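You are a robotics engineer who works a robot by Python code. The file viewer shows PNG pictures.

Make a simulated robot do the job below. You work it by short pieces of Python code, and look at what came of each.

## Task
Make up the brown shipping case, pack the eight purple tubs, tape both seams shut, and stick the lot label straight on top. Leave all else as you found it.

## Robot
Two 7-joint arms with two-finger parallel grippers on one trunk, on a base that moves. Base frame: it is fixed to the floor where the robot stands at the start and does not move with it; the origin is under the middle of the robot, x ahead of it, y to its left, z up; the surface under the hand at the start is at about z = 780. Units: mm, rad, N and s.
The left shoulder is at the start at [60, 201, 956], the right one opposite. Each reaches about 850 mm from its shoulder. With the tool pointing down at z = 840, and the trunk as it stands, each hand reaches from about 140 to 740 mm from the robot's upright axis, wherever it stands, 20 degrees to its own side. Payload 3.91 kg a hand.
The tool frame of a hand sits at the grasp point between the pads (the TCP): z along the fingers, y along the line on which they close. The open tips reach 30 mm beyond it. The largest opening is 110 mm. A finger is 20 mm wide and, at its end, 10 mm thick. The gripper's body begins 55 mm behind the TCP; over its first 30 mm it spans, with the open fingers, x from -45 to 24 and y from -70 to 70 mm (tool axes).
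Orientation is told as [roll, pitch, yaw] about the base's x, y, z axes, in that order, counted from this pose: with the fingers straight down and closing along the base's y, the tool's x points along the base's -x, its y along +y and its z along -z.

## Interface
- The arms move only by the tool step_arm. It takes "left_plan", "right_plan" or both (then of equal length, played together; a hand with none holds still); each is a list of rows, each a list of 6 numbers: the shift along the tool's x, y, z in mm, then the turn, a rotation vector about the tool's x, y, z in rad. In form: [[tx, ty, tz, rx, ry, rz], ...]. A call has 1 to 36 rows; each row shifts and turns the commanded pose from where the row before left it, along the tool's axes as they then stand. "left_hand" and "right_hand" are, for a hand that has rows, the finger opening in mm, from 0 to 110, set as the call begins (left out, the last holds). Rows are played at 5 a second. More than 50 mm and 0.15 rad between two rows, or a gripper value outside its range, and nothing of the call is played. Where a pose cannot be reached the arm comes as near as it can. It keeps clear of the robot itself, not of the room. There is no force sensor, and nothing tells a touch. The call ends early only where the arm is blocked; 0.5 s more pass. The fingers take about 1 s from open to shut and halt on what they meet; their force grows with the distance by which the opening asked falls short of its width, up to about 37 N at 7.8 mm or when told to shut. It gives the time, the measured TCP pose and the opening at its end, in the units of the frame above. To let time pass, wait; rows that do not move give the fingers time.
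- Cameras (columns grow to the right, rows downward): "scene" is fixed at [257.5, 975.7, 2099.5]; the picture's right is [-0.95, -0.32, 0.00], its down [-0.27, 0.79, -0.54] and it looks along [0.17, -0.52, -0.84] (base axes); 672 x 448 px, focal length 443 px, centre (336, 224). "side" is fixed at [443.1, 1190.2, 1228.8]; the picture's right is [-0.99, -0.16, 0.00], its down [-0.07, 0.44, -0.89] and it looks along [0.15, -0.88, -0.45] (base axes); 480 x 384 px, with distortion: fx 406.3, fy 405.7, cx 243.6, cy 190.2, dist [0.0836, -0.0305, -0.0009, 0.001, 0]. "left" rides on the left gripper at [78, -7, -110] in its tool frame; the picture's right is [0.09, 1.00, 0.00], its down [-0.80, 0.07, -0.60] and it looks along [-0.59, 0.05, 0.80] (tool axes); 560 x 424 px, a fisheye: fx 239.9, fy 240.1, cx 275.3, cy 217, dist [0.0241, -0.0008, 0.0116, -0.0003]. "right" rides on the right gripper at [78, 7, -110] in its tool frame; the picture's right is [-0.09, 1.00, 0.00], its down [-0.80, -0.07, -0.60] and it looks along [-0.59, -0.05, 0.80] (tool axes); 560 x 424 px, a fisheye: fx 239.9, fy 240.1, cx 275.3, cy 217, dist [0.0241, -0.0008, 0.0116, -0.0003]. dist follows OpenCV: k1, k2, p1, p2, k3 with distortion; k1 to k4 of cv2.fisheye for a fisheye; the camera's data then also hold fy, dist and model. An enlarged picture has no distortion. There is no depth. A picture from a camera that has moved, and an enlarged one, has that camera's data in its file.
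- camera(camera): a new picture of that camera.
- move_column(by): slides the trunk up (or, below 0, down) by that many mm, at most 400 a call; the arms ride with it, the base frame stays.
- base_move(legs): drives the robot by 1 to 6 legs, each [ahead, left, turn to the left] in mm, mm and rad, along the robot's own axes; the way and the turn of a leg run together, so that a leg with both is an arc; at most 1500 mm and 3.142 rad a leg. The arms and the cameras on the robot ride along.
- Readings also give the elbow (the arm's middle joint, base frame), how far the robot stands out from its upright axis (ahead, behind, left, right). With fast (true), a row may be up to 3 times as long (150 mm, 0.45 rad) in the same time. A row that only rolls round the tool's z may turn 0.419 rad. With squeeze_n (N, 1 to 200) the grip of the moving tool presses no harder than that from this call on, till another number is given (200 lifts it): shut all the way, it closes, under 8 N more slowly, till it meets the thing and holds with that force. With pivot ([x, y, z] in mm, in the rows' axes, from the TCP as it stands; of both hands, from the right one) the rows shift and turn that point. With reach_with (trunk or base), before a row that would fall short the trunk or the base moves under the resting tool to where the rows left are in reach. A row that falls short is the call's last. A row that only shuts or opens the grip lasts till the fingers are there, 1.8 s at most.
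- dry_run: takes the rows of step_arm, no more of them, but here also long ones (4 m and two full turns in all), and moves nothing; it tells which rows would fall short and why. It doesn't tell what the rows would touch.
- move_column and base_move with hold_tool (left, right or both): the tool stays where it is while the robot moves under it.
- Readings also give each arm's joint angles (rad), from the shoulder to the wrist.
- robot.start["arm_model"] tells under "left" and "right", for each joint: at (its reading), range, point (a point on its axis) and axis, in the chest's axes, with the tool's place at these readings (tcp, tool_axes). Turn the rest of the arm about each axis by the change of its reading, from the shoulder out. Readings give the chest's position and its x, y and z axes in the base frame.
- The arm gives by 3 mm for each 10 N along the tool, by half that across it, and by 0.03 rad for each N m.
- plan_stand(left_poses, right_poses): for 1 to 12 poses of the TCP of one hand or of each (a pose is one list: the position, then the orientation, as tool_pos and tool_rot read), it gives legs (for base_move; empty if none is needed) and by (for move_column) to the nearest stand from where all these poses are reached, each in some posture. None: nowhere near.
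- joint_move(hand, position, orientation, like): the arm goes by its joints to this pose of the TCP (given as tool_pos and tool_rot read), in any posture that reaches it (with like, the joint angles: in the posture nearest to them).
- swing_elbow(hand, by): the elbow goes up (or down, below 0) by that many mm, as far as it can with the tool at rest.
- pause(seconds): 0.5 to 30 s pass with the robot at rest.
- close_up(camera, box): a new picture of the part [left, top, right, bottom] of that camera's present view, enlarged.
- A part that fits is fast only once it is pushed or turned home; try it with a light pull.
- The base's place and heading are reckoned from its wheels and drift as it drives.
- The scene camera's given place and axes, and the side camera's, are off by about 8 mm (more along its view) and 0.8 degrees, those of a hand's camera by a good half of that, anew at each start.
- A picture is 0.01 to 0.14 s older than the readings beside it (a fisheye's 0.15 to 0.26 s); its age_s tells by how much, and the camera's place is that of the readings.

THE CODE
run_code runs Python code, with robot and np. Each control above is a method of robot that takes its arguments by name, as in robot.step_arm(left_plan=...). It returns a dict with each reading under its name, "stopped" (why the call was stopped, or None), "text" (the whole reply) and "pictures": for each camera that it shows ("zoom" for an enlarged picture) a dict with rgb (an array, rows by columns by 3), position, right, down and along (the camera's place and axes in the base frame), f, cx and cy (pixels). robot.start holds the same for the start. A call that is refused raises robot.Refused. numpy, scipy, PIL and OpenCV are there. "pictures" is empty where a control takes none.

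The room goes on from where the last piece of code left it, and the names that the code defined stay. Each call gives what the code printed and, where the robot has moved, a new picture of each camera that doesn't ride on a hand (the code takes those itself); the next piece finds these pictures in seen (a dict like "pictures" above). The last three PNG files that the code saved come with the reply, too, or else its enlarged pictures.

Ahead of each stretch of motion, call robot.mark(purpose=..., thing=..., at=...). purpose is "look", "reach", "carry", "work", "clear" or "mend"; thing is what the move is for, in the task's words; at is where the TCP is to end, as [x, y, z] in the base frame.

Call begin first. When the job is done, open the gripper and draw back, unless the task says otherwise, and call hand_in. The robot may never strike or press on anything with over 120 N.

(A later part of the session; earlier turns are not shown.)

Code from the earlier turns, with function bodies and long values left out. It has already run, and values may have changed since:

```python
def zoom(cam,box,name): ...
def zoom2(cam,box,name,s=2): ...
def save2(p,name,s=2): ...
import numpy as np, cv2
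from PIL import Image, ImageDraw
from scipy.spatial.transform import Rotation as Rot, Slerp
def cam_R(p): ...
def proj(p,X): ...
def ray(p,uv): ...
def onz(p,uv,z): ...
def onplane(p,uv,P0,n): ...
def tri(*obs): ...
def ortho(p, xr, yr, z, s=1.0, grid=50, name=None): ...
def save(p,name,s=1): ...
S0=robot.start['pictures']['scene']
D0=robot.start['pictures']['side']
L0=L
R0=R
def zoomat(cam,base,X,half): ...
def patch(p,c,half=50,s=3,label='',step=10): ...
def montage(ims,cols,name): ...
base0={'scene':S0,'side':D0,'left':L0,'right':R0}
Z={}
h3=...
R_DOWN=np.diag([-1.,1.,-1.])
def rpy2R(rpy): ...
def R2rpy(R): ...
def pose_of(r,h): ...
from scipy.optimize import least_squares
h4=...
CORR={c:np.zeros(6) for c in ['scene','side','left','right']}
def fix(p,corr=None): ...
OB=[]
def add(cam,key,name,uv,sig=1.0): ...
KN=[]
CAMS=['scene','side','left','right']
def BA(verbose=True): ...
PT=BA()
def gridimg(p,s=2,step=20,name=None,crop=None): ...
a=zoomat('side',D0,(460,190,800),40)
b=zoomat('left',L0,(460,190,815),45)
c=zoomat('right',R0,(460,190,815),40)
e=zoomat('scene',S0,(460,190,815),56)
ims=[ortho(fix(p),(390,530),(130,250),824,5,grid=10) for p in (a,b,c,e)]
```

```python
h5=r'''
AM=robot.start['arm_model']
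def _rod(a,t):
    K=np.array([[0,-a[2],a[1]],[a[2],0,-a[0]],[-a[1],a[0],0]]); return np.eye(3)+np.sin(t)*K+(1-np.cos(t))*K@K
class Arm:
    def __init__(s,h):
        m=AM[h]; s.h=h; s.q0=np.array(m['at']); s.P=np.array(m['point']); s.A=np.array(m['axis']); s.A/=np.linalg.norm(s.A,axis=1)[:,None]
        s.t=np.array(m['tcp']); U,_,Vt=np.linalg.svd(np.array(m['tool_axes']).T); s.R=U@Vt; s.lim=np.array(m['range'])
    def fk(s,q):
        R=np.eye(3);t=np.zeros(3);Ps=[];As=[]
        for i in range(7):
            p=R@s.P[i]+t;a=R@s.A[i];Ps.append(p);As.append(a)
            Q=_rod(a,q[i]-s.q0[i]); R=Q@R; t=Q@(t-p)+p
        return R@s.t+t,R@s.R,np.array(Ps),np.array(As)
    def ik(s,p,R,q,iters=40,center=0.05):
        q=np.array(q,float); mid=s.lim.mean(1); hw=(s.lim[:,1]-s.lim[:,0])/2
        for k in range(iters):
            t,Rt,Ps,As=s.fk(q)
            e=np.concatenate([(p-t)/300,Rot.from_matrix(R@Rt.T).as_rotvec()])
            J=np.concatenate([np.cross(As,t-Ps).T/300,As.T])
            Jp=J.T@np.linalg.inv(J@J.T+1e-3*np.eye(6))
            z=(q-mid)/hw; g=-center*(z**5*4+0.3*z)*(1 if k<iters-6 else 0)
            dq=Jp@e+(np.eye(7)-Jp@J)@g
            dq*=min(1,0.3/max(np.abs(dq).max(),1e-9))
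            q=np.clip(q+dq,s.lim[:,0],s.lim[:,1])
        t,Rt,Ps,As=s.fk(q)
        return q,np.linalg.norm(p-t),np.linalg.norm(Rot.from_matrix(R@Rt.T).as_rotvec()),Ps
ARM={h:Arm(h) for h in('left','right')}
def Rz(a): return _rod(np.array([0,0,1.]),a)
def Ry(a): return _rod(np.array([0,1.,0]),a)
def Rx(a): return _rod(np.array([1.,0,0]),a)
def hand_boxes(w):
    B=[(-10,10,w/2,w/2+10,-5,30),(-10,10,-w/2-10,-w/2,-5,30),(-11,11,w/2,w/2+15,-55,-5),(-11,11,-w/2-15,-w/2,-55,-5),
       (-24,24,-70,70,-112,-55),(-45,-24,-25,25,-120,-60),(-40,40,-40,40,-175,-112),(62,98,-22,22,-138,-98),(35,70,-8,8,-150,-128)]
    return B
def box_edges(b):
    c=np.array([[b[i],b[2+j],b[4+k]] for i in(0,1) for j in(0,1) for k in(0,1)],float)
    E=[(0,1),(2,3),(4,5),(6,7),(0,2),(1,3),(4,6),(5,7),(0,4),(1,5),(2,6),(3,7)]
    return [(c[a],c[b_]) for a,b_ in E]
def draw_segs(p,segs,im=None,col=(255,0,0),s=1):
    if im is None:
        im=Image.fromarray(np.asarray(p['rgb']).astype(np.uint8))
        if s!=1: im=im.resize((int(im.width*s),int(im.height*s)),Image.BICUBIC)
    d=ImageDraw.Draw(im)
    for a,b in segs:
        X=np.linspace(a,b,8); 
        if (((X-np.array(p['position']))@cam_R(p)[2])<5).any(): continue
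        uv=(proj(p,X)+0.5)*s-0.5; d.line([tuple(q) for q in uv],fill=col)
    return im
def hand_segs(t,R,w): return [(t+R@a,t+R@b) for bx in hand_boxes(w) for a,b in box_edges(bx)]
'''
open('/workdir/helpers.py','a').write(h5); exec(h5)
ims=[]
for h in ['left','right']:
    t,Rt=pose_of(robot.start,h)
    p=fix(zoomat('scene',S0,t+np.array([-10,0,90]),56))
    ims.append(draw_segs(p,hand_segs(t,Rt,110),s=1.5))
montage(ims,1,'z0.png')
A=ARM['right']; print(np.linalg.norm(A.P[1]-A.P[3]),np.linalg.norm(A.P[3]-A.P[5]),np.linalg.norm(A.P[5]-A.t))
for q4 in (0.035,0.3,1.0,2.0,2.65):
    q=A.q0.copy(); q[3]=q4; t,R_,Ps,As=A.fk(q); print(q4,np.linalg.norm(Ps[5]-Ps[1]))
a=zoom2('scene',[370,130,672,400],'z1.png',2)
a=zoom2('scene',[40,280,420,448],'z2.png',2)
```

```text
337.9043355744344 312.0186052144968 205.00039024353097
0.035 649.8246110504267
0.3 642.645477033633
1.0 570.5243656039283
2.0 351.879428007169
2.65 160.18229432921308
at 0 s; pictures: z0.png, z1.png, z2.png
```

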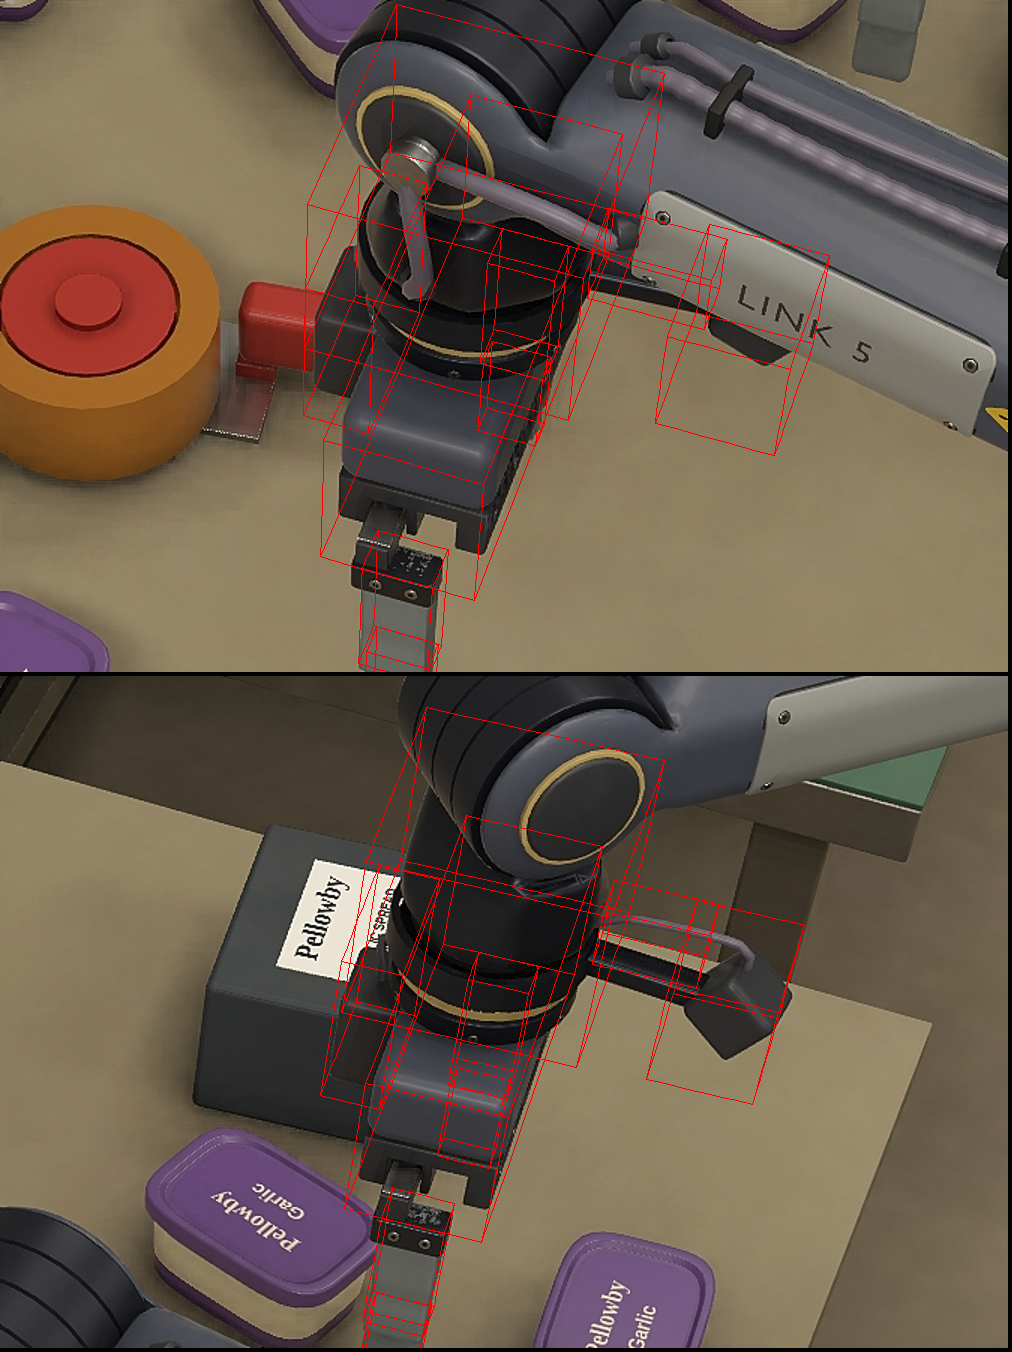

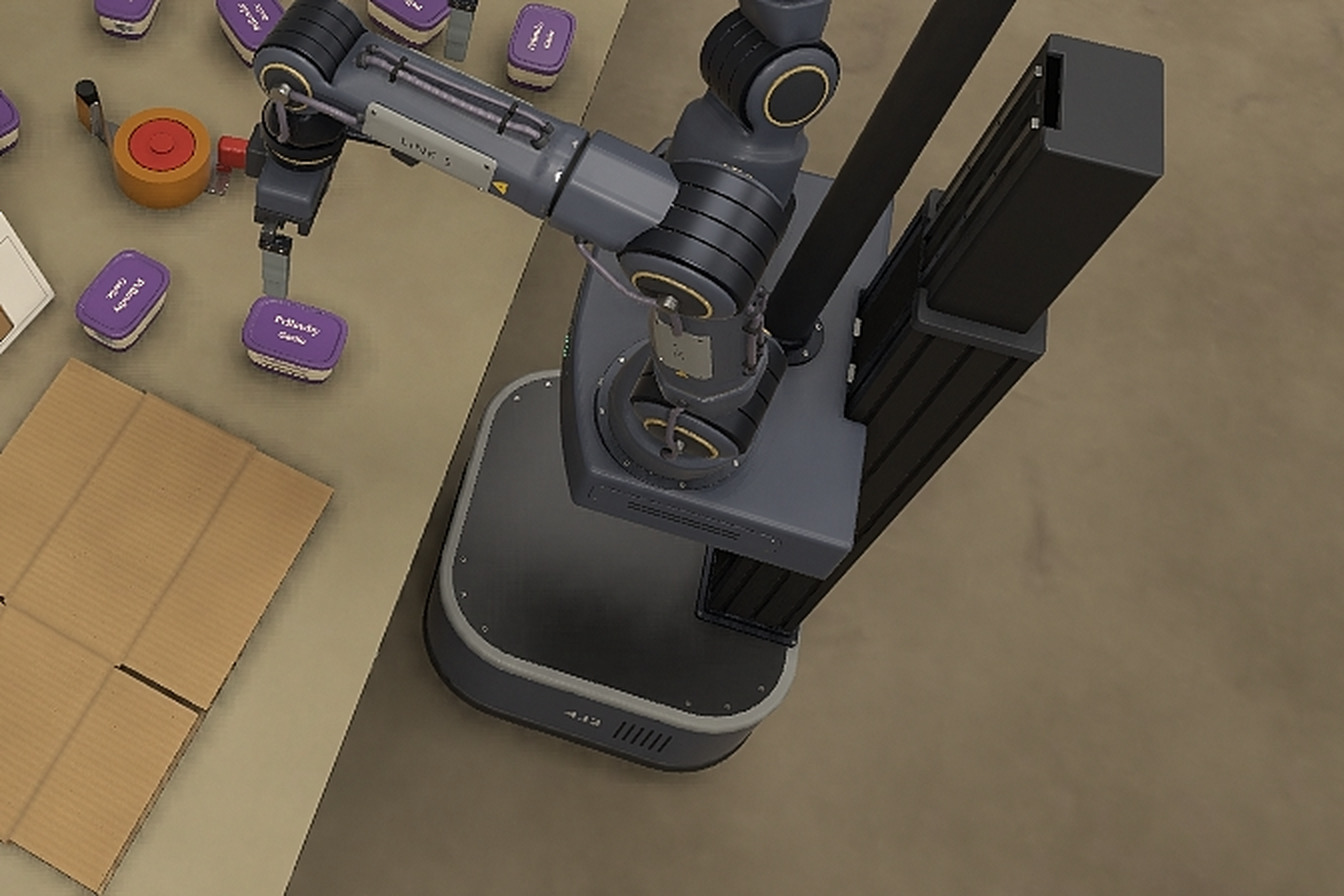

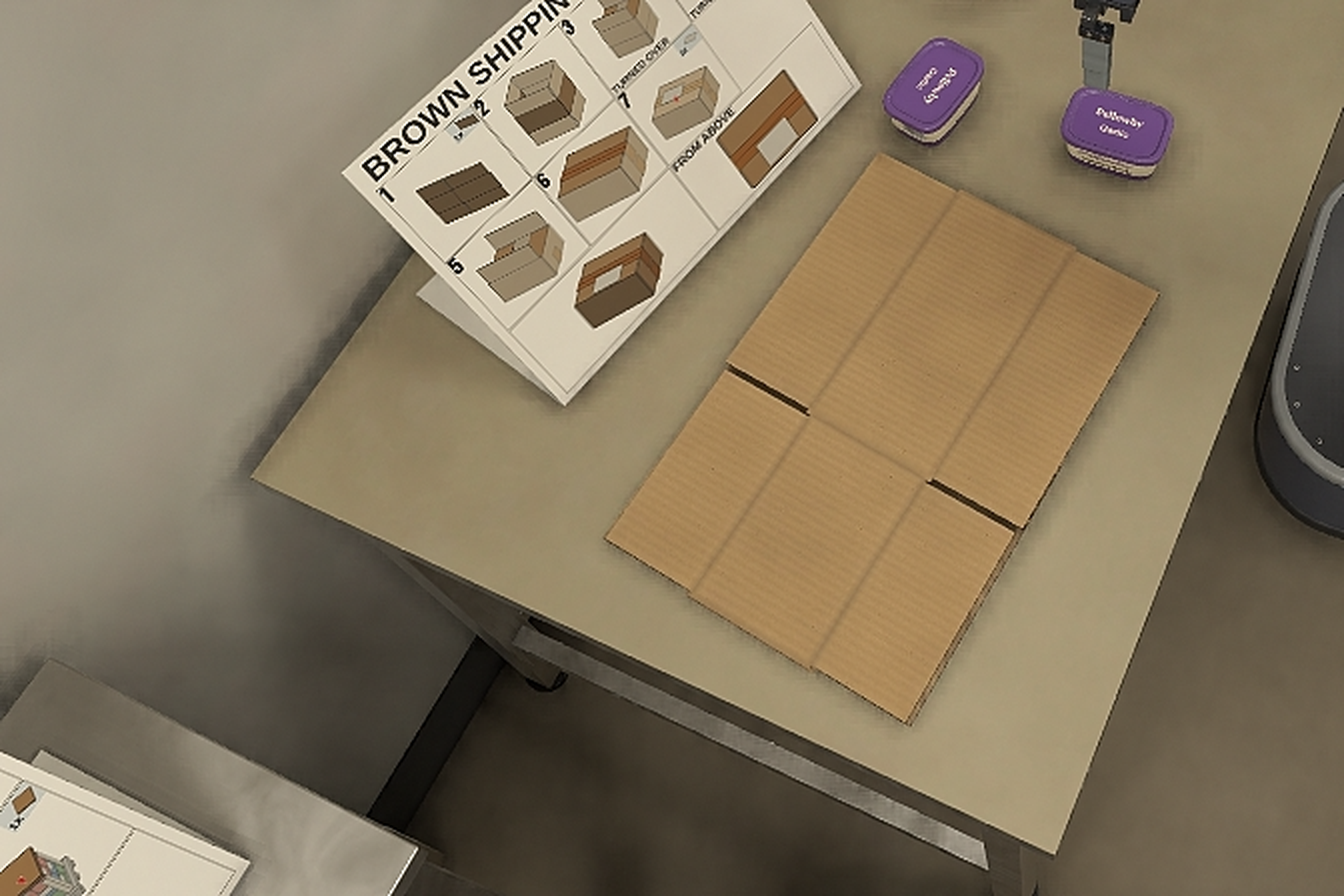

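```python
h6=r'''
from scipy.interpolate import PchipInterpolator
def unit(v): v=np.asarray(v,float); return v/np.linalg.norm(v)
def RfromZX(z,x):
    z=unit(z); x=np.asarray(x,float); x=unit(x-z*(x@z)); return np.stack([x,np.cross(z,x),z],1)
def RfromZY(z,y):
    z=unit(z); y=np.asarray(y,float); y=unit(y-z*(y@z)); return np.stack([np.cross(y,z),y,z],1)
def rv(R): return Rot.from_matrix(R).as_rotvec()
def rm(v): return Rot.from_rotvec(v).as_matrix()
ZUP=np.array([0,0,1.])
def dense(wps,smooth=2,n=12):
    """wps: [(p,R),...] -> dense list through them, corners rounded by 'smooth' passes of corner cutting"""
    W=[(np.array(p,float),R) for p,R in wps]
    def mix(a,b,t): return (a[0]*(1-t)+b[0]*t, a[1]@rm(rv(a[1].T@b[1])*t))
    for k in range(smooth):
        if len(W)<3: break
        N=[W[0]]
        for i in range(1,len(W)-1):
            d0=max(np.linalg.norm(W[i][0]-W[i-1][0]),1e-6); d1=max(np.linalg.norm(W[i][0]-W[i+1][0]),1e-6)
            N+= [mix(W[i],W[i-1],min(0.3,35/d0)),mix(W[i],W[i+1],min(0.3,35/d1))]
        W=N+[W[-1]]
    out=[W[0]]
    for a,b in zip(W[:-1],W[1:]): out+=[mix(a,b,t) for t in np.linspace(0,1,n+1)[1:]]
    return out
def cost(D,v,w): return np.array([max(np.linalg.norm(b[0]-a[0])/v,np.linalg.norm(rv(a[1].T@b[1]))/w,1e-6) for a,b in zip(D[:-1],D[1:])])
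def ease(n,ramp=2):
    sp=np.ones(n)
    for i in range(min(ramp,n)):
        f=(i+1)/(ramp+1); sp[i]=min(sp[i],f); sp[n-1-i]=min(sp[n-1-i],f)
    return np.cumsum(sp)/sp.sum(), sp.sum()/sp.max()
def sample(D,c,fr):
    s=np.concatenate([[0],np.cumsum(c)]); out=[]
    for f in fr:
        x=f*s[-1]; i=min(np.searchsorted(s,x,side='right')-1,len(c)-1); t=(x-s[i])/c[i]; a,b=D[i],D[i+1]
        out.append((a[0]*(1-t)+b[0]*t,a[1]@rm(rv(a[1].T@b[1])*t)))
    return out
def timed(paths,v=35,w=0.13,locked=False,ramp=2):
    """paths: {hand: dense list}; gives {hand: poses per row}, all of one length"""
    C={h:cost(D,v,w) for h,D in paths.items()}
    if locked:
        c=np.max(list(C.values()),0); C={h:c for h in C}
    tot=max(c.sum() for c in C.values()); n=1
    while ease(n,ramp)[1]<tot: n+=1
    fr=ease(n,ramp)[0]
    return {h:sample(paths[h],C[h],fr) for h in paths}
def rows_of(start,poses):
    p,R=start; rows=[]
    for q,Q in poses:
        rows.append([float(x) for x in np.concatenate([R.T@(q-p),rv(R.T@Q)])]); p,R=q,Q
    return rows
def simulate(h,poses,base,q=None,chz=956):
    """base=(x,y,heading)"""
    A=ARM[h]; q=A.q0 if q is None else np.array(q); B=Rz(base[2]); o=np.array([base[0]+2.5,base[1],chz]); out=[]
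    for p,R in poses:
        q,ep,er,Ps=A.ik(B.T@(p-o),B.T@R,q,iters=14,center=0.08); out.append((q,ep,er,Ps@B.T+o))
    return out
def report(h,poses,base,q=None,chz=956,every=5):
    o=simulate(h,poses,base,q,chz)
    for i,(q,ep,er,Ps) in enumerate(o):
        if i%every==0 or i==len(o)-1 or ep>3 or er>0.03: print(h[0],i,poses[i][0].round(),q.round(2),'elbow',Ps[3].round(),'' if ep<3 and er<0.03 else f'ERR {ep:.0f} {er:.2f}')
    return o
'''
open('/workdir/helpers.py','a').write(h6); exec(h6)
TZ=777.0
U=unit([78.8,426.2,0]); V=np.array([U[1],-U[0],0]); O=np.array([362.9,333.1,TZ])
def C(u,v,z): return O+u*U+v*V+z*ZUP
def pitchdir(a,d=None): d=V if d is None else d; return d*np.cos(a)-ZUP*np.sin(a)
base=(-110,520,0)
st={h:pose_of(robot.start,h) for h in('left','right')}
st={h:(p+np.array([base[0],base[1],0]),R) for h,(p,R) in st.items()}
Rs=RfromZX(pitchdir(np.radians(30)),-U)
pr=timed({'right':dense([st['right'],(C(130,-50,60),Rs),(C(130,16,55),Rs),(C(130,16,130),RfromZX(pitchdir(np.radians(45)),-U)),(C(310,16,300),RfromZX(pitchdir(np.radians(45)),-U)),(C(440,16,250),RfromZX(pitchdir(np.radians(45)),-U))])})['right']
o=report('right',pr,base)
for sg in (1,-1):
    Rp=RfromZX(pitchdir(np.radians(45)),sg*U)
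    zc=pitchdir(np.radians(16)); n=np.cross(zc,U); Rc=RfromZX(zc*np.cos(0.45)-U*np.sin(0.45),sg*(U*np.cos(0.45)+zc*np.sin(0.45)))
    pl=timed({'left':dense([st['left'],(C(420,0,35),Rp),(C(300,-70,100),Rc),(C(240,0,85),Rc)])})['left']
    o=report('left',pl,base)
```

```text
r 0 [ 259.  434. 1064.] [-0.55  0.22  0.09  1.6  -0.32  1.54  0.65] elbow [  14.  241. 1279.] 
r 5 [287. 447. 983.] [-0.71  0.32  0.02  1.87 -0.73  1.21  0.55] elbow [  32.  274. 1281.] 
r 10 [318. 461. 895.] [-0.87  0.56 -0.14  2.14 -1.42  0.9   0.82] elbow [  66.  347. 1273.] 
r 15 [402. 458. 865.] [-0.75  0.72 -0.27  2.05 -1.92  0.7   0.82] elbow [ 113.  373. 1248.] 
r 20 [420. 554. 999.] [-0.86  0.64 -0.15  1.58 -1.05  0.9  -0.1 ] elbow [  81.  369. 1264.] 
r 25 [ 447.  700. 1051.] [-0.99  1.02 -0.17  0.86 -0.8   1.21 -0.35] elbow [ 109.  484. 1205.] 
r 28 [ 459.  763. 1027.] [-1.    1.3  -0.23  0.45 -0.69  1.32 -0.43] elbow [ 125.  545. 1137.] 
l 0 [ 335.  759. 1075.] [-0.21  0.23 -0.02  1.38 -0.35  1.59  0.16] elbow [  27.  818. 1271.] 
l 5 [368. 755. 991.] [-0.25  0.23 -0.07  1.69 -0.55  1.08 -0.19] elbow [  26.  816. 1272.] 
l 10 [404. 750. 902.] [-0.19  0.33 -0.14  1.95 -0.92  0.46 -0.4 ] elbow [  58.  811. 1264.] 
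l 15 [421. 731. 833.] [-0.59  0.71 -0.89  2.1  -0.89 -0.53 -0.79] elbow [ 134.  694. 1240.] 
l 20 [370. 624. 869.] [-0.35  0.67 -0.53  2.31 -0.75 -1.12 -1.33] elbow [ 147.  746. 1231.] 
l 23 [407. 569. 862.] [-0.35  0.77 -0.35  2.18 -0.59 -1.04 -1.39] elbow [ 171.  729. 1213.] 
l 0 [ 336.  759. 1074.] [-0.2   0.23 -0.02  1.38 -0.32  1.58  0.22] elbow [  27.  819. 1271.] 
l 5 [375. 754. 975.] [-0.12  0.23 -0.13  1.69 -0.14  0.96  0.54] elbow [  27.  825. 1269.] 
l 10 [416. 747. 869.] [ 0.01  0.39 -0.12  1.96  0.15  0.19  0.72] elbow [  79.  829. 1250.] 
l 15 [382. 679. 853.] [ 0.85  0.68  0.8   2.28 -0.2  -0.48  0.84] elbow [  90.  961. 1149.] 
l 20 [407. 569. 862.] [ 0.59  0.93  0.77  2.18 -0.3  -0.68  0.82] elbow [ 176.  932. 1095.]
at 0 s; pictures: none, as the robot has not moved
```

```python
h7=r'''
CMD={}; WID={'left':110,'right':110}; LAST={'r':robot.start}; HIST=[]
def sync(r=None,hands=('left','right')):
    r=r or LAST['r']
    for h in hands: CMD[h]=pose_of(r,h)
def status(r=None):
    r=r or LAST['r']
    if r.get('stopped'): print('STOPPED:',r['stopped'])
    for h in('left','right'):
        p,R=pose_of(r,h); c=CMD.get(h,(p,R))
        print(h,'pos',p.round(1),'err',(p-c[0]).round(1),'rot err',rv(R@c[1].T).round(3),'w',r[h+'_width'],'q',np.round(r[h+'_joint angles'],2),'elbow',np.round(r[h+'_elbow']))
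    print('t',r['time_s'],'base',r['robot x, y, heading'],'chest',r['chest position'])
def play(T,quiet=False,**kw):
    """T: {hand: poses per row}"""
    n=len(next(iter(T.values()))); i=0
    while i<n:
        k=n-i if n-i<=36 else min(36,(n-i+1)//2)
        a={h+'_plan':rows_of(CMD[h],T[h][i:i+k]) for h in T}
        r=robot.step_arm(**a,**(kw if i==0 else {x:y for x,y in kw.items() if x in('fast','reach_with')})); LAST['r']=r
        for h in T: CMD[h]=T[h][i+k-1]
        for h in('left','right'):
            if h+'_hand' in kw: WID[h]=kw[h+'_hand']
        HIST.append({h:(CMD[h],pose_of(r,h)) for h in T})
        if r.get('stopped'): print(r['text']); break
        i+=k
    if not quiet: status()
    return r
def plan(left=None,right=None,v=35,w=0.13,smooth=2,locked=False,ramp=2):
    P={h:dense([CMD[h]]+list(x),smooth) for h,x in(('left',left),('right',right)) if x is not None}
    return timed(P,v,w,locked,ramp)
def dry(T):
    n=len(next(iter(T.values()))); idx=np.unique(np.linspace(0,n-1,min(n,36)).round().astype(int))
    r=robot.dry_run(**{h+'_plan':rows_of(CMD[h],[T[h][i] for i in idx]) for h in T}); print(n,'rows;',r['text'][:900]); return r
def go(left=None,right=None,v=35,w=0.13,smooth=2,locked=False,ramp=2,**kw):
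    return play(plan(left,right,v,w,smooth,locked,ramp),**kw)
def hold(h,n=1,**kw):
    hs=[h] if isinstance(h,str) else h
    return play({x:[CMD[x]]*n for x in hs},**kw)
def mark(purpose,thing,at): robot.mark(purpose=purpose,thing=thing,at=[float(round(x,1)) for x in at])
def cam(c):
    p=dict(robot.camera(camera=c)['pictures'][c]); p['cam']=c; return p
W2O={'R':np.eye(3),'t':np.zeros(3)}
def w2o(X): return np.asarray(X,float)@W2O['R'].T+W2O['t']
def o2w(X): return (np.asarray(X,float)-W2O['t'])@W2O['R']
def F(p):
    """corrected camera, in the present odometry frame"""
    q=fix(p)
    if p['cam'] in('scene','side'):
        q['position']=w2o(q['position'])
        for k in('right','down','along'): q[k]=W2O['R']@q[k]
    return q
def zat(c,X,half=None,base=None):
    b=base or cam(c); X=np.array(X,float)
    half=half or {'scene':56,'side':40}.get(c,35)
    u,v=proj(F(b),X); H,W=b['rgb'].shape[:2]; hx=half; hy=half*(H/W if c in('scene','side') else 1)
    u=np.clip(u,hx,W-hx); v=np.clip(v,hy,H-hy)
    p=dict(robot.close_up(camera=c,box=[int(round(x)) for x in(u-hx,v-hy,u+hx,v+hy)])['pictures']['zoom']); p['cam']=c
    return p
'''
open('/workdir/helpers.py','a').write(h7); exec(h7)
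sync()
mark('reach','brown shipping case',C(130,-40,70))
r=robot.base_move(legs=[[-110,520,0]]); LAST['r']=r
print(r['text']); sync(); status()
```

```text
time_s: 3.1
left_tool_pos: [343.7, 760.4, 1081.5]
left_tool_rot: [0.0, 0.001, -0.009]
left_width: 109.8
left_joint angles: [-0.188, 0.234, 0.017, 1.351, -0.346, 1.628, 0.197]
left_elbow: [38.5, 824.5, 1269.2]
right_tool_pos: [264.2, 433.6, 1070.1]
right_tool_rot: [0.0, 0.001, -0.01]
right_width: 109.9
right_joint angles: [-0.527, 0.209, 0.106, 1.587, -0.302, 1.56, 0.67]
right_elbow: [15.5, 240.5, 1277.9]
trunk travel left (down, up): [-400.0, 190.0]
robot x, y, heading: [-98.5, 525.3, -0.007]
stands out: [489.0, 287.0, 368.0, 357.0]
chest position: [-100.4, 524.6, 955.3]
chest axes: [[1.0, -0.0083, -0.0014], [0.0083, 1.0, 0.0002], [0.0014, -0.0002, 1.0]]
left pos [ 343.7  760.4 1081.5] err [0. 0. 0.] rot err [0. 0. 0.] w 109.8 q [-0.19  0.23  0.02  1.35 -0.35  1.63  0.2 ] elbow [  38.  824. 1269.]
right pos [ 264.2  433.6 1070.1] err [0. 0. 0.] rot err [0. 0. 0.] w 109.9 q [-0.53  0.21  0.11  1.59 -0.3   1.56  0.67] elbow [  16.  240. 1278.]
t 3.1 base [-98.5, 525.3, -0.007] chest [-100.4, 524.6, 955.3]
at 3 s; pictures: scene, side
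```

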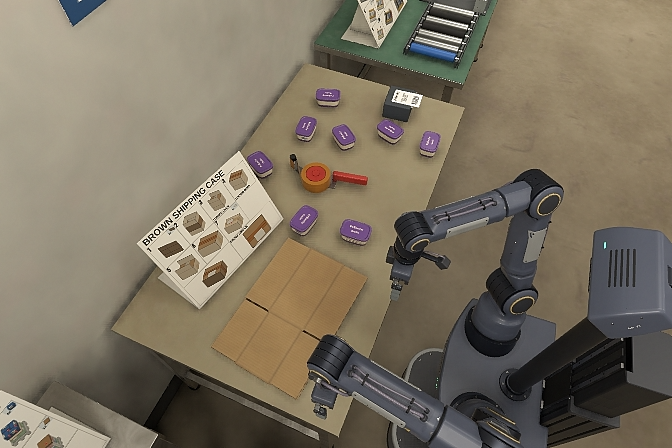

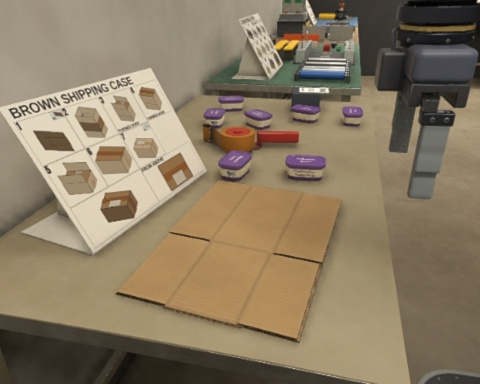

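```python
S1=cam('scene'); D1=cam('side'); L1=cam('left'); R1=cam('right')
GUN0=[zat('scene',(630,-5,810),56,S1),zat('side',(630,-5,810),52,D1)]
ims=[]
for c,b in(('left',L1),('right',R1)):
    for n in ['cNR','cNL','cNLb','sN','tNL','cFR']:
        if n=='cNLb': continue
        u,v=proj(F(b),PT[n])
        p=zat(c,PT[n],30,b); Z[c,'1',n]=p
        ims.append(patch(p,proj(F(p),PT[n]),60,3,f'{c} {n} {proj(F(p),PT[n]).round()} f={p["f"]:.0f}'))
montage(ims,4,'z0.png')
montage([Image.fromarray(L1['rgb']),Image.fromarray(R1['rgb'])],2,'z1.png')
t,Rt=CMD['left']
p=zat('side',t+[0,0,50],100,D1); Z['side','hand1']=p
draw_segs(F(p),hand_segs(t,Rt,110),s=2.5).save('z2.png')
```

```text
at 3 s; pictures: z0.png, z1.png, z2.png
```

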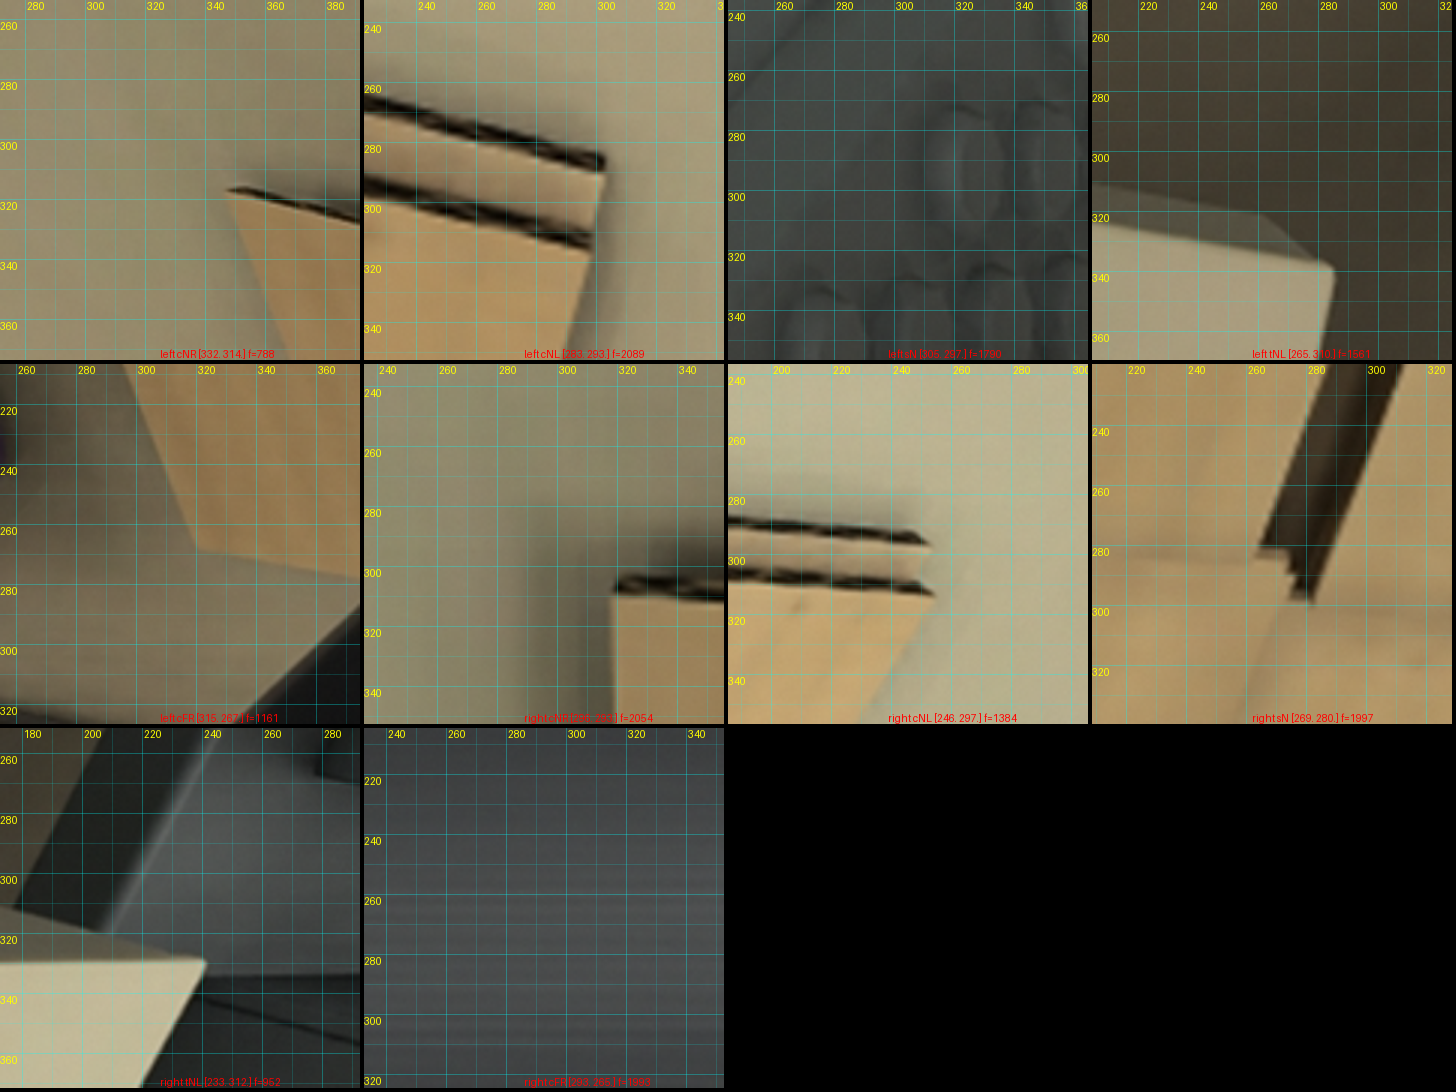

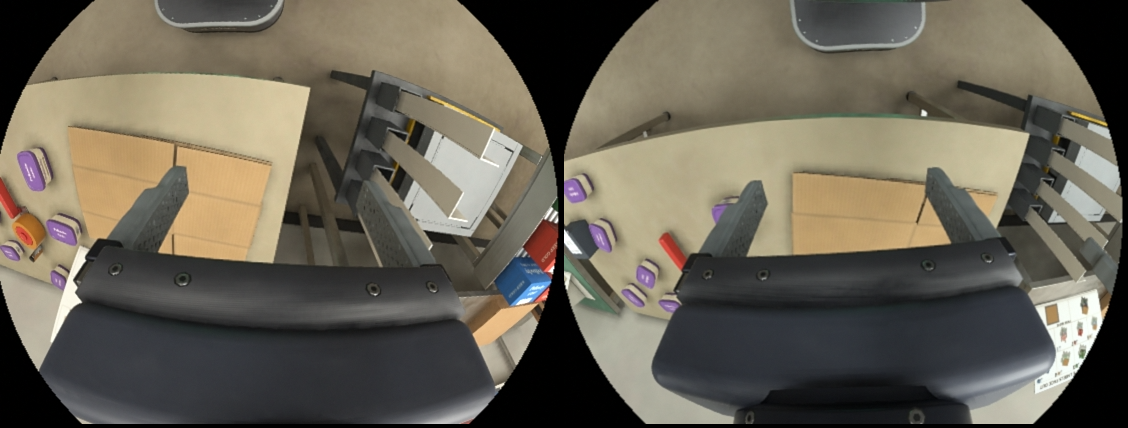

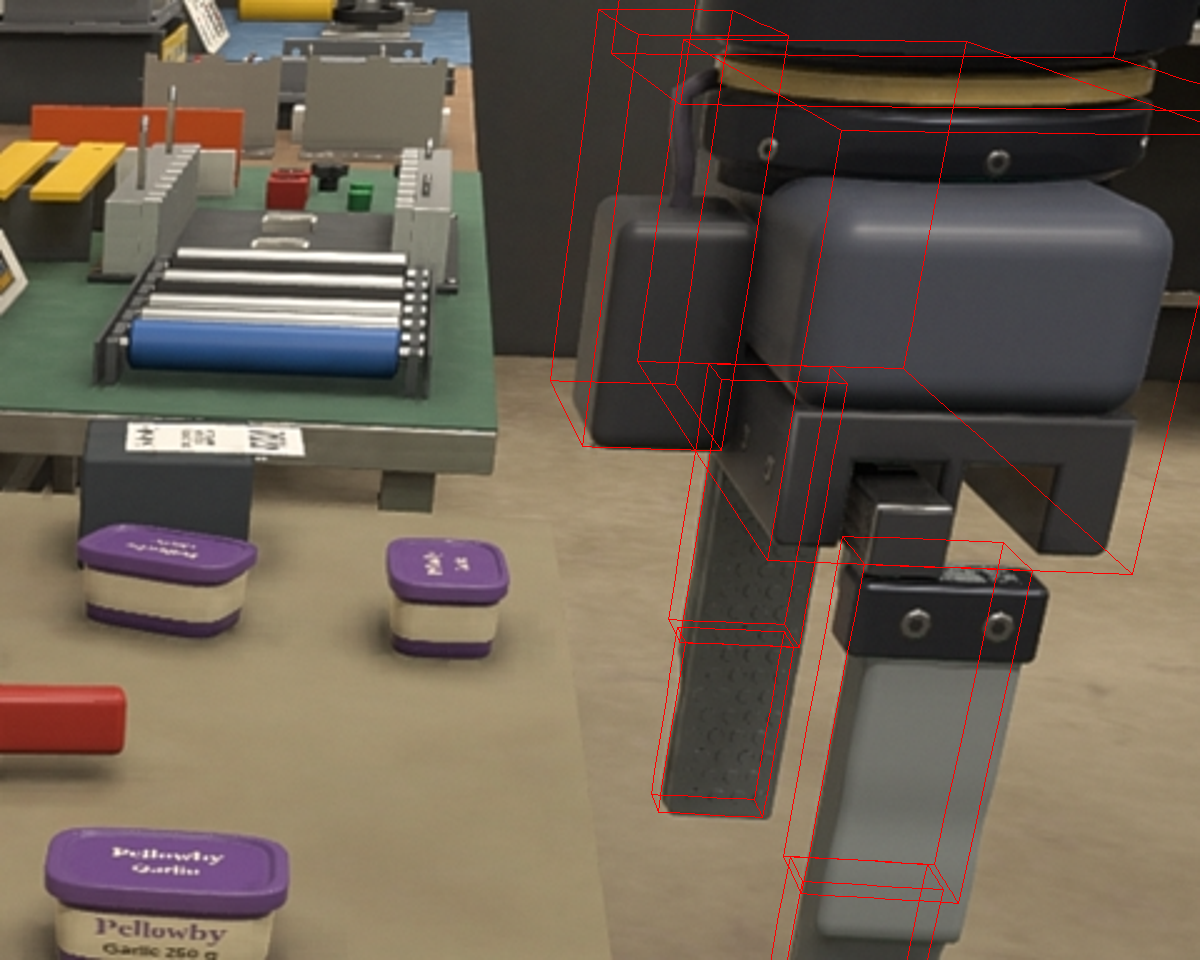

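```python
for o in OB+KN: o[0].setdefault('stand',0); o[0].setdefault('rest',0)
def addo(p,name,uv,stand,rest,sig=1.0):
    p['stand']=stand; p['rest']=rest; OB.append((p,name,np.array(uv,float),sig))
for c,k,n,uv in [('left','cNR','cNR',(347,317.5)),('left','cNL','cNL',(298,317)),('left','cNL','cNLb',(302.5,290.5)),('left','tNL','tNL',(286,339)),('left','cFR','cFR',(320,268)),
                 ('right','cNR','cNR',(315,309.5)),('right','cNL','cNL',(254,314)),('right','cNL','cNLb',(253.5,297.5)),('right','sN','sN',(282.5,299.5)),('right','tNL','tNL',(241.5,329))]:
    addo(Z[c,'1',k],n,uv,1,1)
STAND={0:np.zeros(3),1:np.zeros(3)}
FLAT=[('tNL','tNR',0),('labFL','labFR',0),('labNL','labFL',0),('labNR','labFR',0),('cNLb','cFLb',0),('cNR','cFR',0),('cardLi','cardRi',0),('cNLb','tNL',3.7)]
KO=[]  # known points in the odometry frame seen by fixed cameras: (pic,X,uv,sig,stand)
def BA2(verbose=True):
    names=sorted({o[1] for o in OB}); stands=[k for k in STAND if k]; rests=sorted({(o[0]['rest'],o[0]['cam']) for o in OB if o[0]['cam'] in('left','right')})
    X0={n:PT[n] if n in PT else tri(*[(fix(o[0]),o[2]) for o in OB if o[1]==n])[0] for n in names}
    x0=np.concatenate([CORR[c] for c in CAMS]+[STAND[k] for k in stands]+[np.zeros(6*len(rests))]+[X0[n] for n in names])
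    i1=24; i2=i1+3*len(stands); i3=i2+6*len(rests)
    def un(x):
        return ({c:x[6*i:6*i+6] for i,c in enumerate(CAMS)},{0:np.zeros(3),**{k:x[i1+3*i:i1+3*i+3] for i,k in enumerate(stands)}},{k:x[i2+6*i:i2+6*i+6] for i,k in enumerate(rests)},{n:x[i3+3*i:i3+3*i+3] for i,n in enumerate(names)})
    def res(x,det=False):
        C_,S_,N_,X=un(x); r=[]
        for p,n,uv,s in OB:
            if p['cam'] in('left','right'):
                t=S_[p['stand']]; e=proj(fix(p,C_[p['cam']]+N_[p['rest'],p['cam']]),Rz(t[2])@X[n]+np.array([t[0],t[1],0]))-uv
            else: e=proj(fix(p,C_[p['cam']]),X[n])-uv
            r+=list(e/s)
            if det and np.linalg.norm(e)>2: print(p['cam'],p['rest'],n,e.round(1))
        for p,Xk,uv,s in KN:
            e=(proj(fix(p,C_[p['cam']]),Xk)-uv); r+=list(e/(s*(2 if p['cam']!='scene' else 1)))
        for p,Xk,uv,s,k in KO:
            t=S_[k]; e=proj(fix(p,C_[p['cam']]),Rz(-t[2])@(Xk-np.array([t[0],t[1],0])))-uv; r+=list(e/s)
            if det: print('KO',p['cam'],e.round(1))
        for c in CAMS:
            k=1 if c in('scene','side') else 0.6
            r+=list(C_[c][:3]/(k*np.array([5,5,12])))+list(C_[c][3:]/(k*0.009))
        for k in rests: r+=list(N_[k][:3]/0.8)+list(N_[k][3:]/0.0015)
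        for a,b,dz in FLAT: r.append((X[a][2]-X[b][2]-dz)/0.6)
        for k in stands: r+=list(S_[k]/np.array([20,20,0.02]))
        return np.array(r)
    sol=least_squares(res,x0,loss='soft_l1',x_scale='jac',max_nfev=40)
    if verbose: res(sol.x,True)
    C_,S_,N_,X=un(sol.x)
    for c in CAMS: CORR[c]=C_[c]; print(c,CORR[c][:3].round(1),np.degrees(CORR[c][3:]).round(2))
    for k in stands: STAND[k]=S_[k]; print('stand',k,S_[k])
    for k in rests: print('rest',k,N_[k][:3].round(1),N_[k][3:].round(4))
    return X
PT=BA2()
def setstand(k): t=STAND[k]; W2O['R']=Rz(t[2]); W2O['t']=np.array([t[0],t[1],0])
setstand(1)
for n in PT: print(n,PT[n].round(1),w2o(PT[n]).round(1))
```

```text
scene 0 sN [2.8 0.3]
scene [-0.9 -2.   1.1] [ 0.07 -0.13  0.5 ]
side [-2.4 -5.7  1.2] [ 0.12  0.15 -0.34]
left [ 0.4 -1.6 11.8] [-0.07  0.17  0.1 ]
right [-1.5  1.9  1.5] [-0.16 -0.02  0.3 ]
stand 1 [-0.199  6.817 -0.007]
rest (0, 'left') [-0.4  0.4 -0.2] [ 0.    -0.    -0.001]
rest (0, 'right') [-0.1  0.3 -0.2] [ 0.    -0.     0.001]
rest (1, 'left') [-0.1  0.4 -0.1] [-0.     0.001  0.001]
rest (1, 'right') [ 0.1 -0.7  0.4] [-0.001  0.    -0.   ]
bladeR [752.3 -22.4 834.2] [752.  -20.9 834.2]
bladeT [759.8 -13.1 833.3] [759.5 -11.6 833.3]
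cFL [738.4 704.2 786.1] [743.1 705.9 786.1]
cFLb [742.6 703.4 781.4] [747.3 705.  781.4]
cFR [664.3 277.6 792.4] [666.1 279.8 792.4]
cNL [444.3 758.1 785.5] [449.4 761.8 785.5]
cNLb [440.4 758.7 781.5] [445.5 762.4 781.5]
cNR [362.2 332.7 792.3] [364.3 337.  792.3]
cardLi [829.6 599.8 790.7] [833.6 600.8 790.7]
cardLo [829.  609.4 784.1] [833.  610.4 784.1]
cardRi [718.4 214.6 790.7] [719.6 216.4 790.7]
cardRo [712.7 207.  784.8] [713.9 208.8 784.8]
hub [662.6  11.9 837.6] [662.4  14.1 837.6]
labFL [ 496.4 -430.   856.1] [ 493.2 -426.7  856.1]
labFR [ 498.1 -505.5  856.3] [ 494.4 -502.1  856.3]
labNL [ 383.  -431.7  855.9] [ 379.8 -427.6  855.9]
labNR [ 384.6 -507.3  856.3] [ 380.9 -503.1  856.3]
roller [773.8 -37.4 834.6] [773.3 -36.  834.6]
sN [501.3 571.5 791.6] [505.1 574.8 791.6]
tNL [301.  808.3 777.7] [306.4 813.  777.7]
tNR [ 203.9 -585.   777.7] [ 199.6 -579.5  777.7]
at 3 s; pictures: none, as the robot has not moved
```

```python
TZ=777.7
a=w2o(PT['cNR']); b=w2o(PT['cNLb']); U=unit([*(b-a)[:2],0]); V=np.array([U[1],-U[0],0]); O=np.array([a[0],a[1],TZ])
def toC(X): d=np.asarray(X)-O; return np.array([d@U,d@V,d[2]])
def at(X,R,off): return (np.asarray(X,float)-R@np.array(off,float),R)
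Rs=RfromZX(pitchdir(np.radians(30)),-U); Rp=RfromZX(pitchdir(np.radians(45)),U)
preR=at(C(130,-18,22),Rs,(0,32,30)); preL=at(C(421,30,28),Rp,(0,-30,30))
T=plan(left=[(preL[0]+[-25,0,50],Rp),preL],right=[(preR[0]-V*25+[0,0,35],Rs),preR])
dry(T)
mark('reach','brown shipping case',preR[0])
play(T,left_hand=40,right_hand=64)
L2=cam('left'); R2=cam('right')
montage([Image.fromarray(L2['rgb']),Image.fromarray(R2['rgb'])],2,'z0.png')
p=zat('right',C(130,0,10),60,R2); Z['r2']=p
segs=[(C(0,0,14.6),C(254,0,14.6)),(C(0,0,10.7),C(254,0,10.7))]+hand_segs(*pose_of(LAST['r'],'right'),64)[:12]
draw_segs(F(p),segs,s=2).save('z1.png')
p=zat('side',C(250,0,20),70); Z['s2']=p
draw_segs(F(p),hand_segs(*CMD['right'],64)[:24]+hand_segs(*CMD['left'],40)[:24],s=2).save('z2.png')
```

```text
18 rows; every row is in reach
left pos [470.3 746.8 849.6] err [-2.4  1.9  1.5] rot err [ 0.002 -0.001  0.   ] w 39.6 q [-0.35  0.59 -0.57  1.93 -1.09 -0.21 -0.75] elbow [ 135.  760. 1242.]
right pos [360.8 470.7 841.9] err [-0.4  0.7 -0.5] rot err [ 0.002  0.005 -0.004] w 64.3 q [-0.67  0.79 -0.04  2.21 -2.08  1.04  1.08] elbow [ 146.  381. 1229.]
t 8.2 base [-98.5, 525.2, -0.007] chest [-99.9, 525.1, 955.3]
at 8 s; pictures: scene, side, z0.png, z1.png, z2.png
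```

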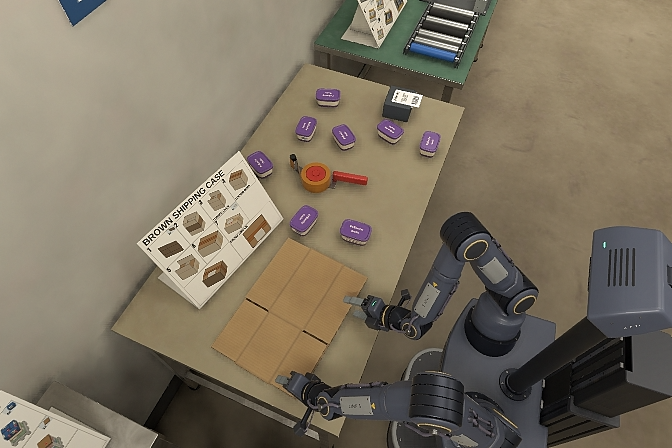

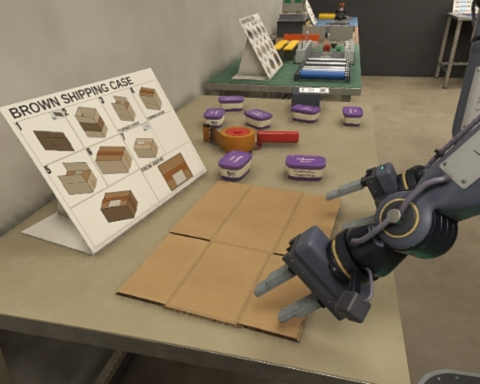

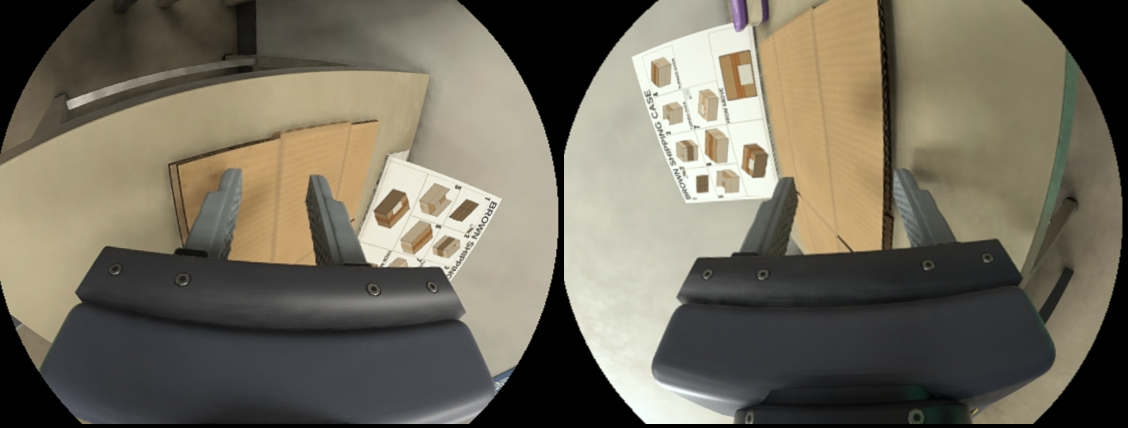

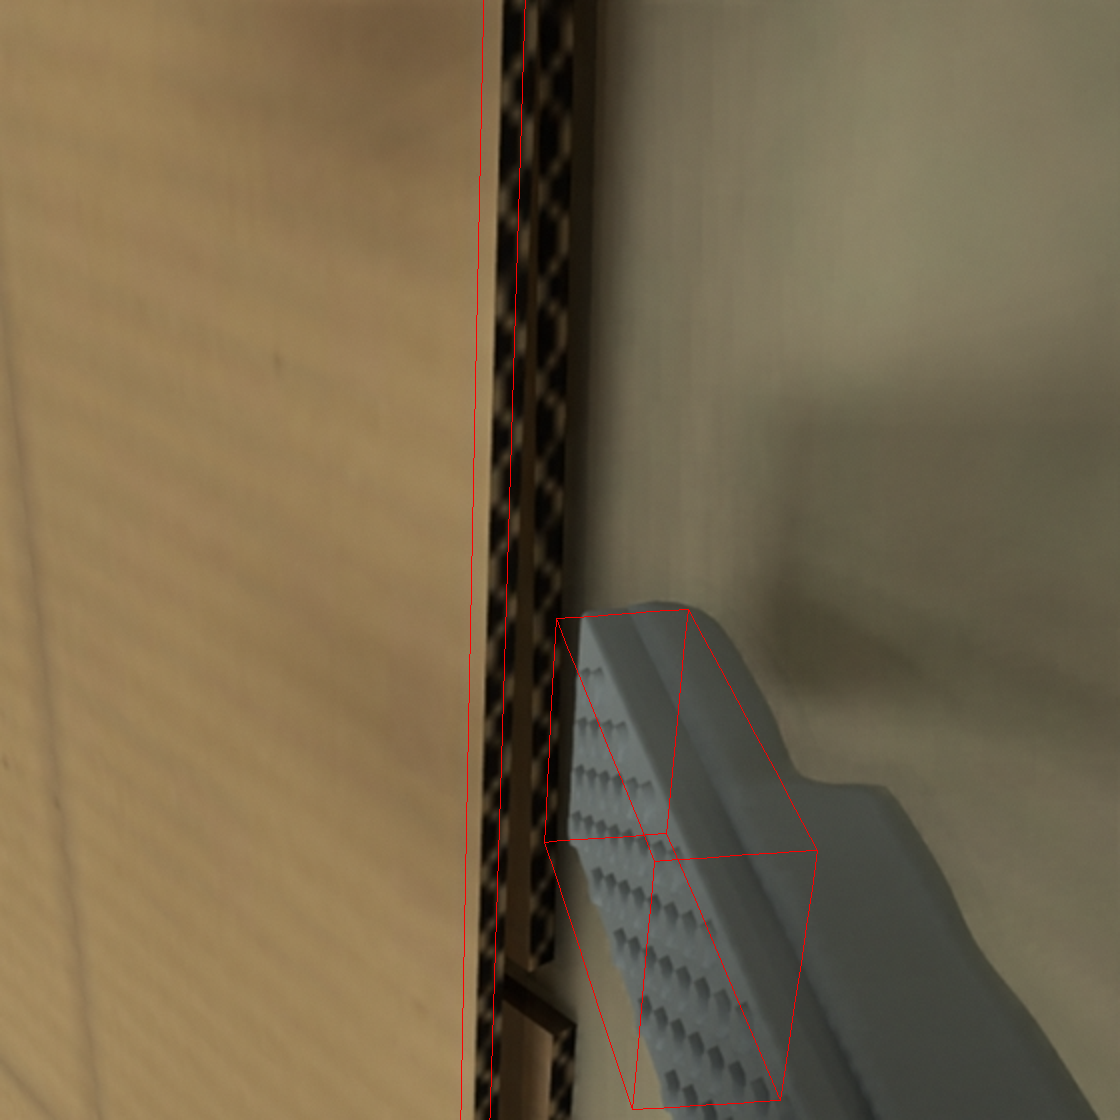

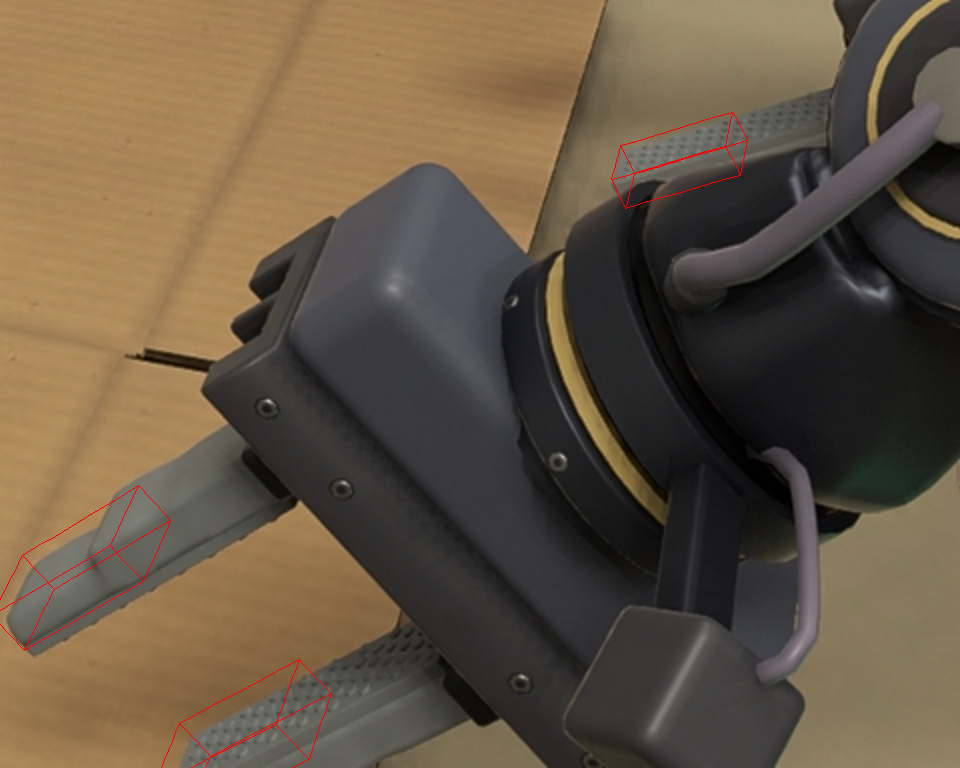

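```python
for nm,p,r_,h in(('L0',L0,robot.start,'left'),('R0',R0,robot.start,'right'),('L2',L2,LAST['r'],'left'),('R2',R2,LAST['r'],'right')):
    t,Rt=pose_of(r_,h); print(nm,(Rt.T@(p['position']-t)).round(1),(cam_R(p)@Rt).round(4).ravel())
pinL=at(C(421,30,4.5),Rp,(0,-30,30))
T=plan(left=[pinL],right=[at(C(130,-4,9),Rs,(0,32,30))],v=10)
mark('work','brown shipping case',pinL[0])
play(T,quiet=True)
go(right=[at(C(130,3.5,8.7),Rs,(0,32,30))],v=4)
p=zat('right',C(130,0,10),45); save(p,'z1.png',2)
p=zat('left',C(421,30,8),45); save(p,'z0.png',2)
p=zat('scene',C(200,50,10),70); save(p,'z2.png',2)
```

```text
L0 [  76.9   -6.5 -109.9] [ 0.09   0.996  0.002 -0.8    0.073 -0.595 -0.593  0.052  0.804]
R0 [  78.5    4.9 -108.3] [-0.087  0.996  0.001 -0.8   -0.069 -0.595 -0.593 -0.052  0.803]
L2 [  77.8   -7.4 -109.8] [ 0.089  0.996 -0.001 -0.801  0.071 -0.595 -0.593  0.054  0.804]
R2 [  79.9    6.1 -109.8] [-0.088  0.996  0.001 -0.8   -0.07  -0.595 -0.593 -0.053  0.804]
left pos [471.3 745.8 828.5] err [-1.4  0.9  3.9] rot err [ 0.    -0.003  0.   ] w 39.1 q [-0.39  0.67 -0.64  1.93 -0.98 -0.3  -0.82] elbow [ 153.  740. 1232.]
right pos [379.3 466.1 831.4] err [-3.   0.2  2.3] rot err [ 0.003  0.015 -0.001] w 64.0 q [-0.63  0.83 -0.06  2.16 -2.13  1.01  1.07] elbow [ 158.  381. 1221.]
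t 10.3 base [-98.5, 525.2, -0.007] chest [-100.5, 525.4, 956.3]
at 10 s; pictures: scene, side, z1.png, z0.png, z2.png
```

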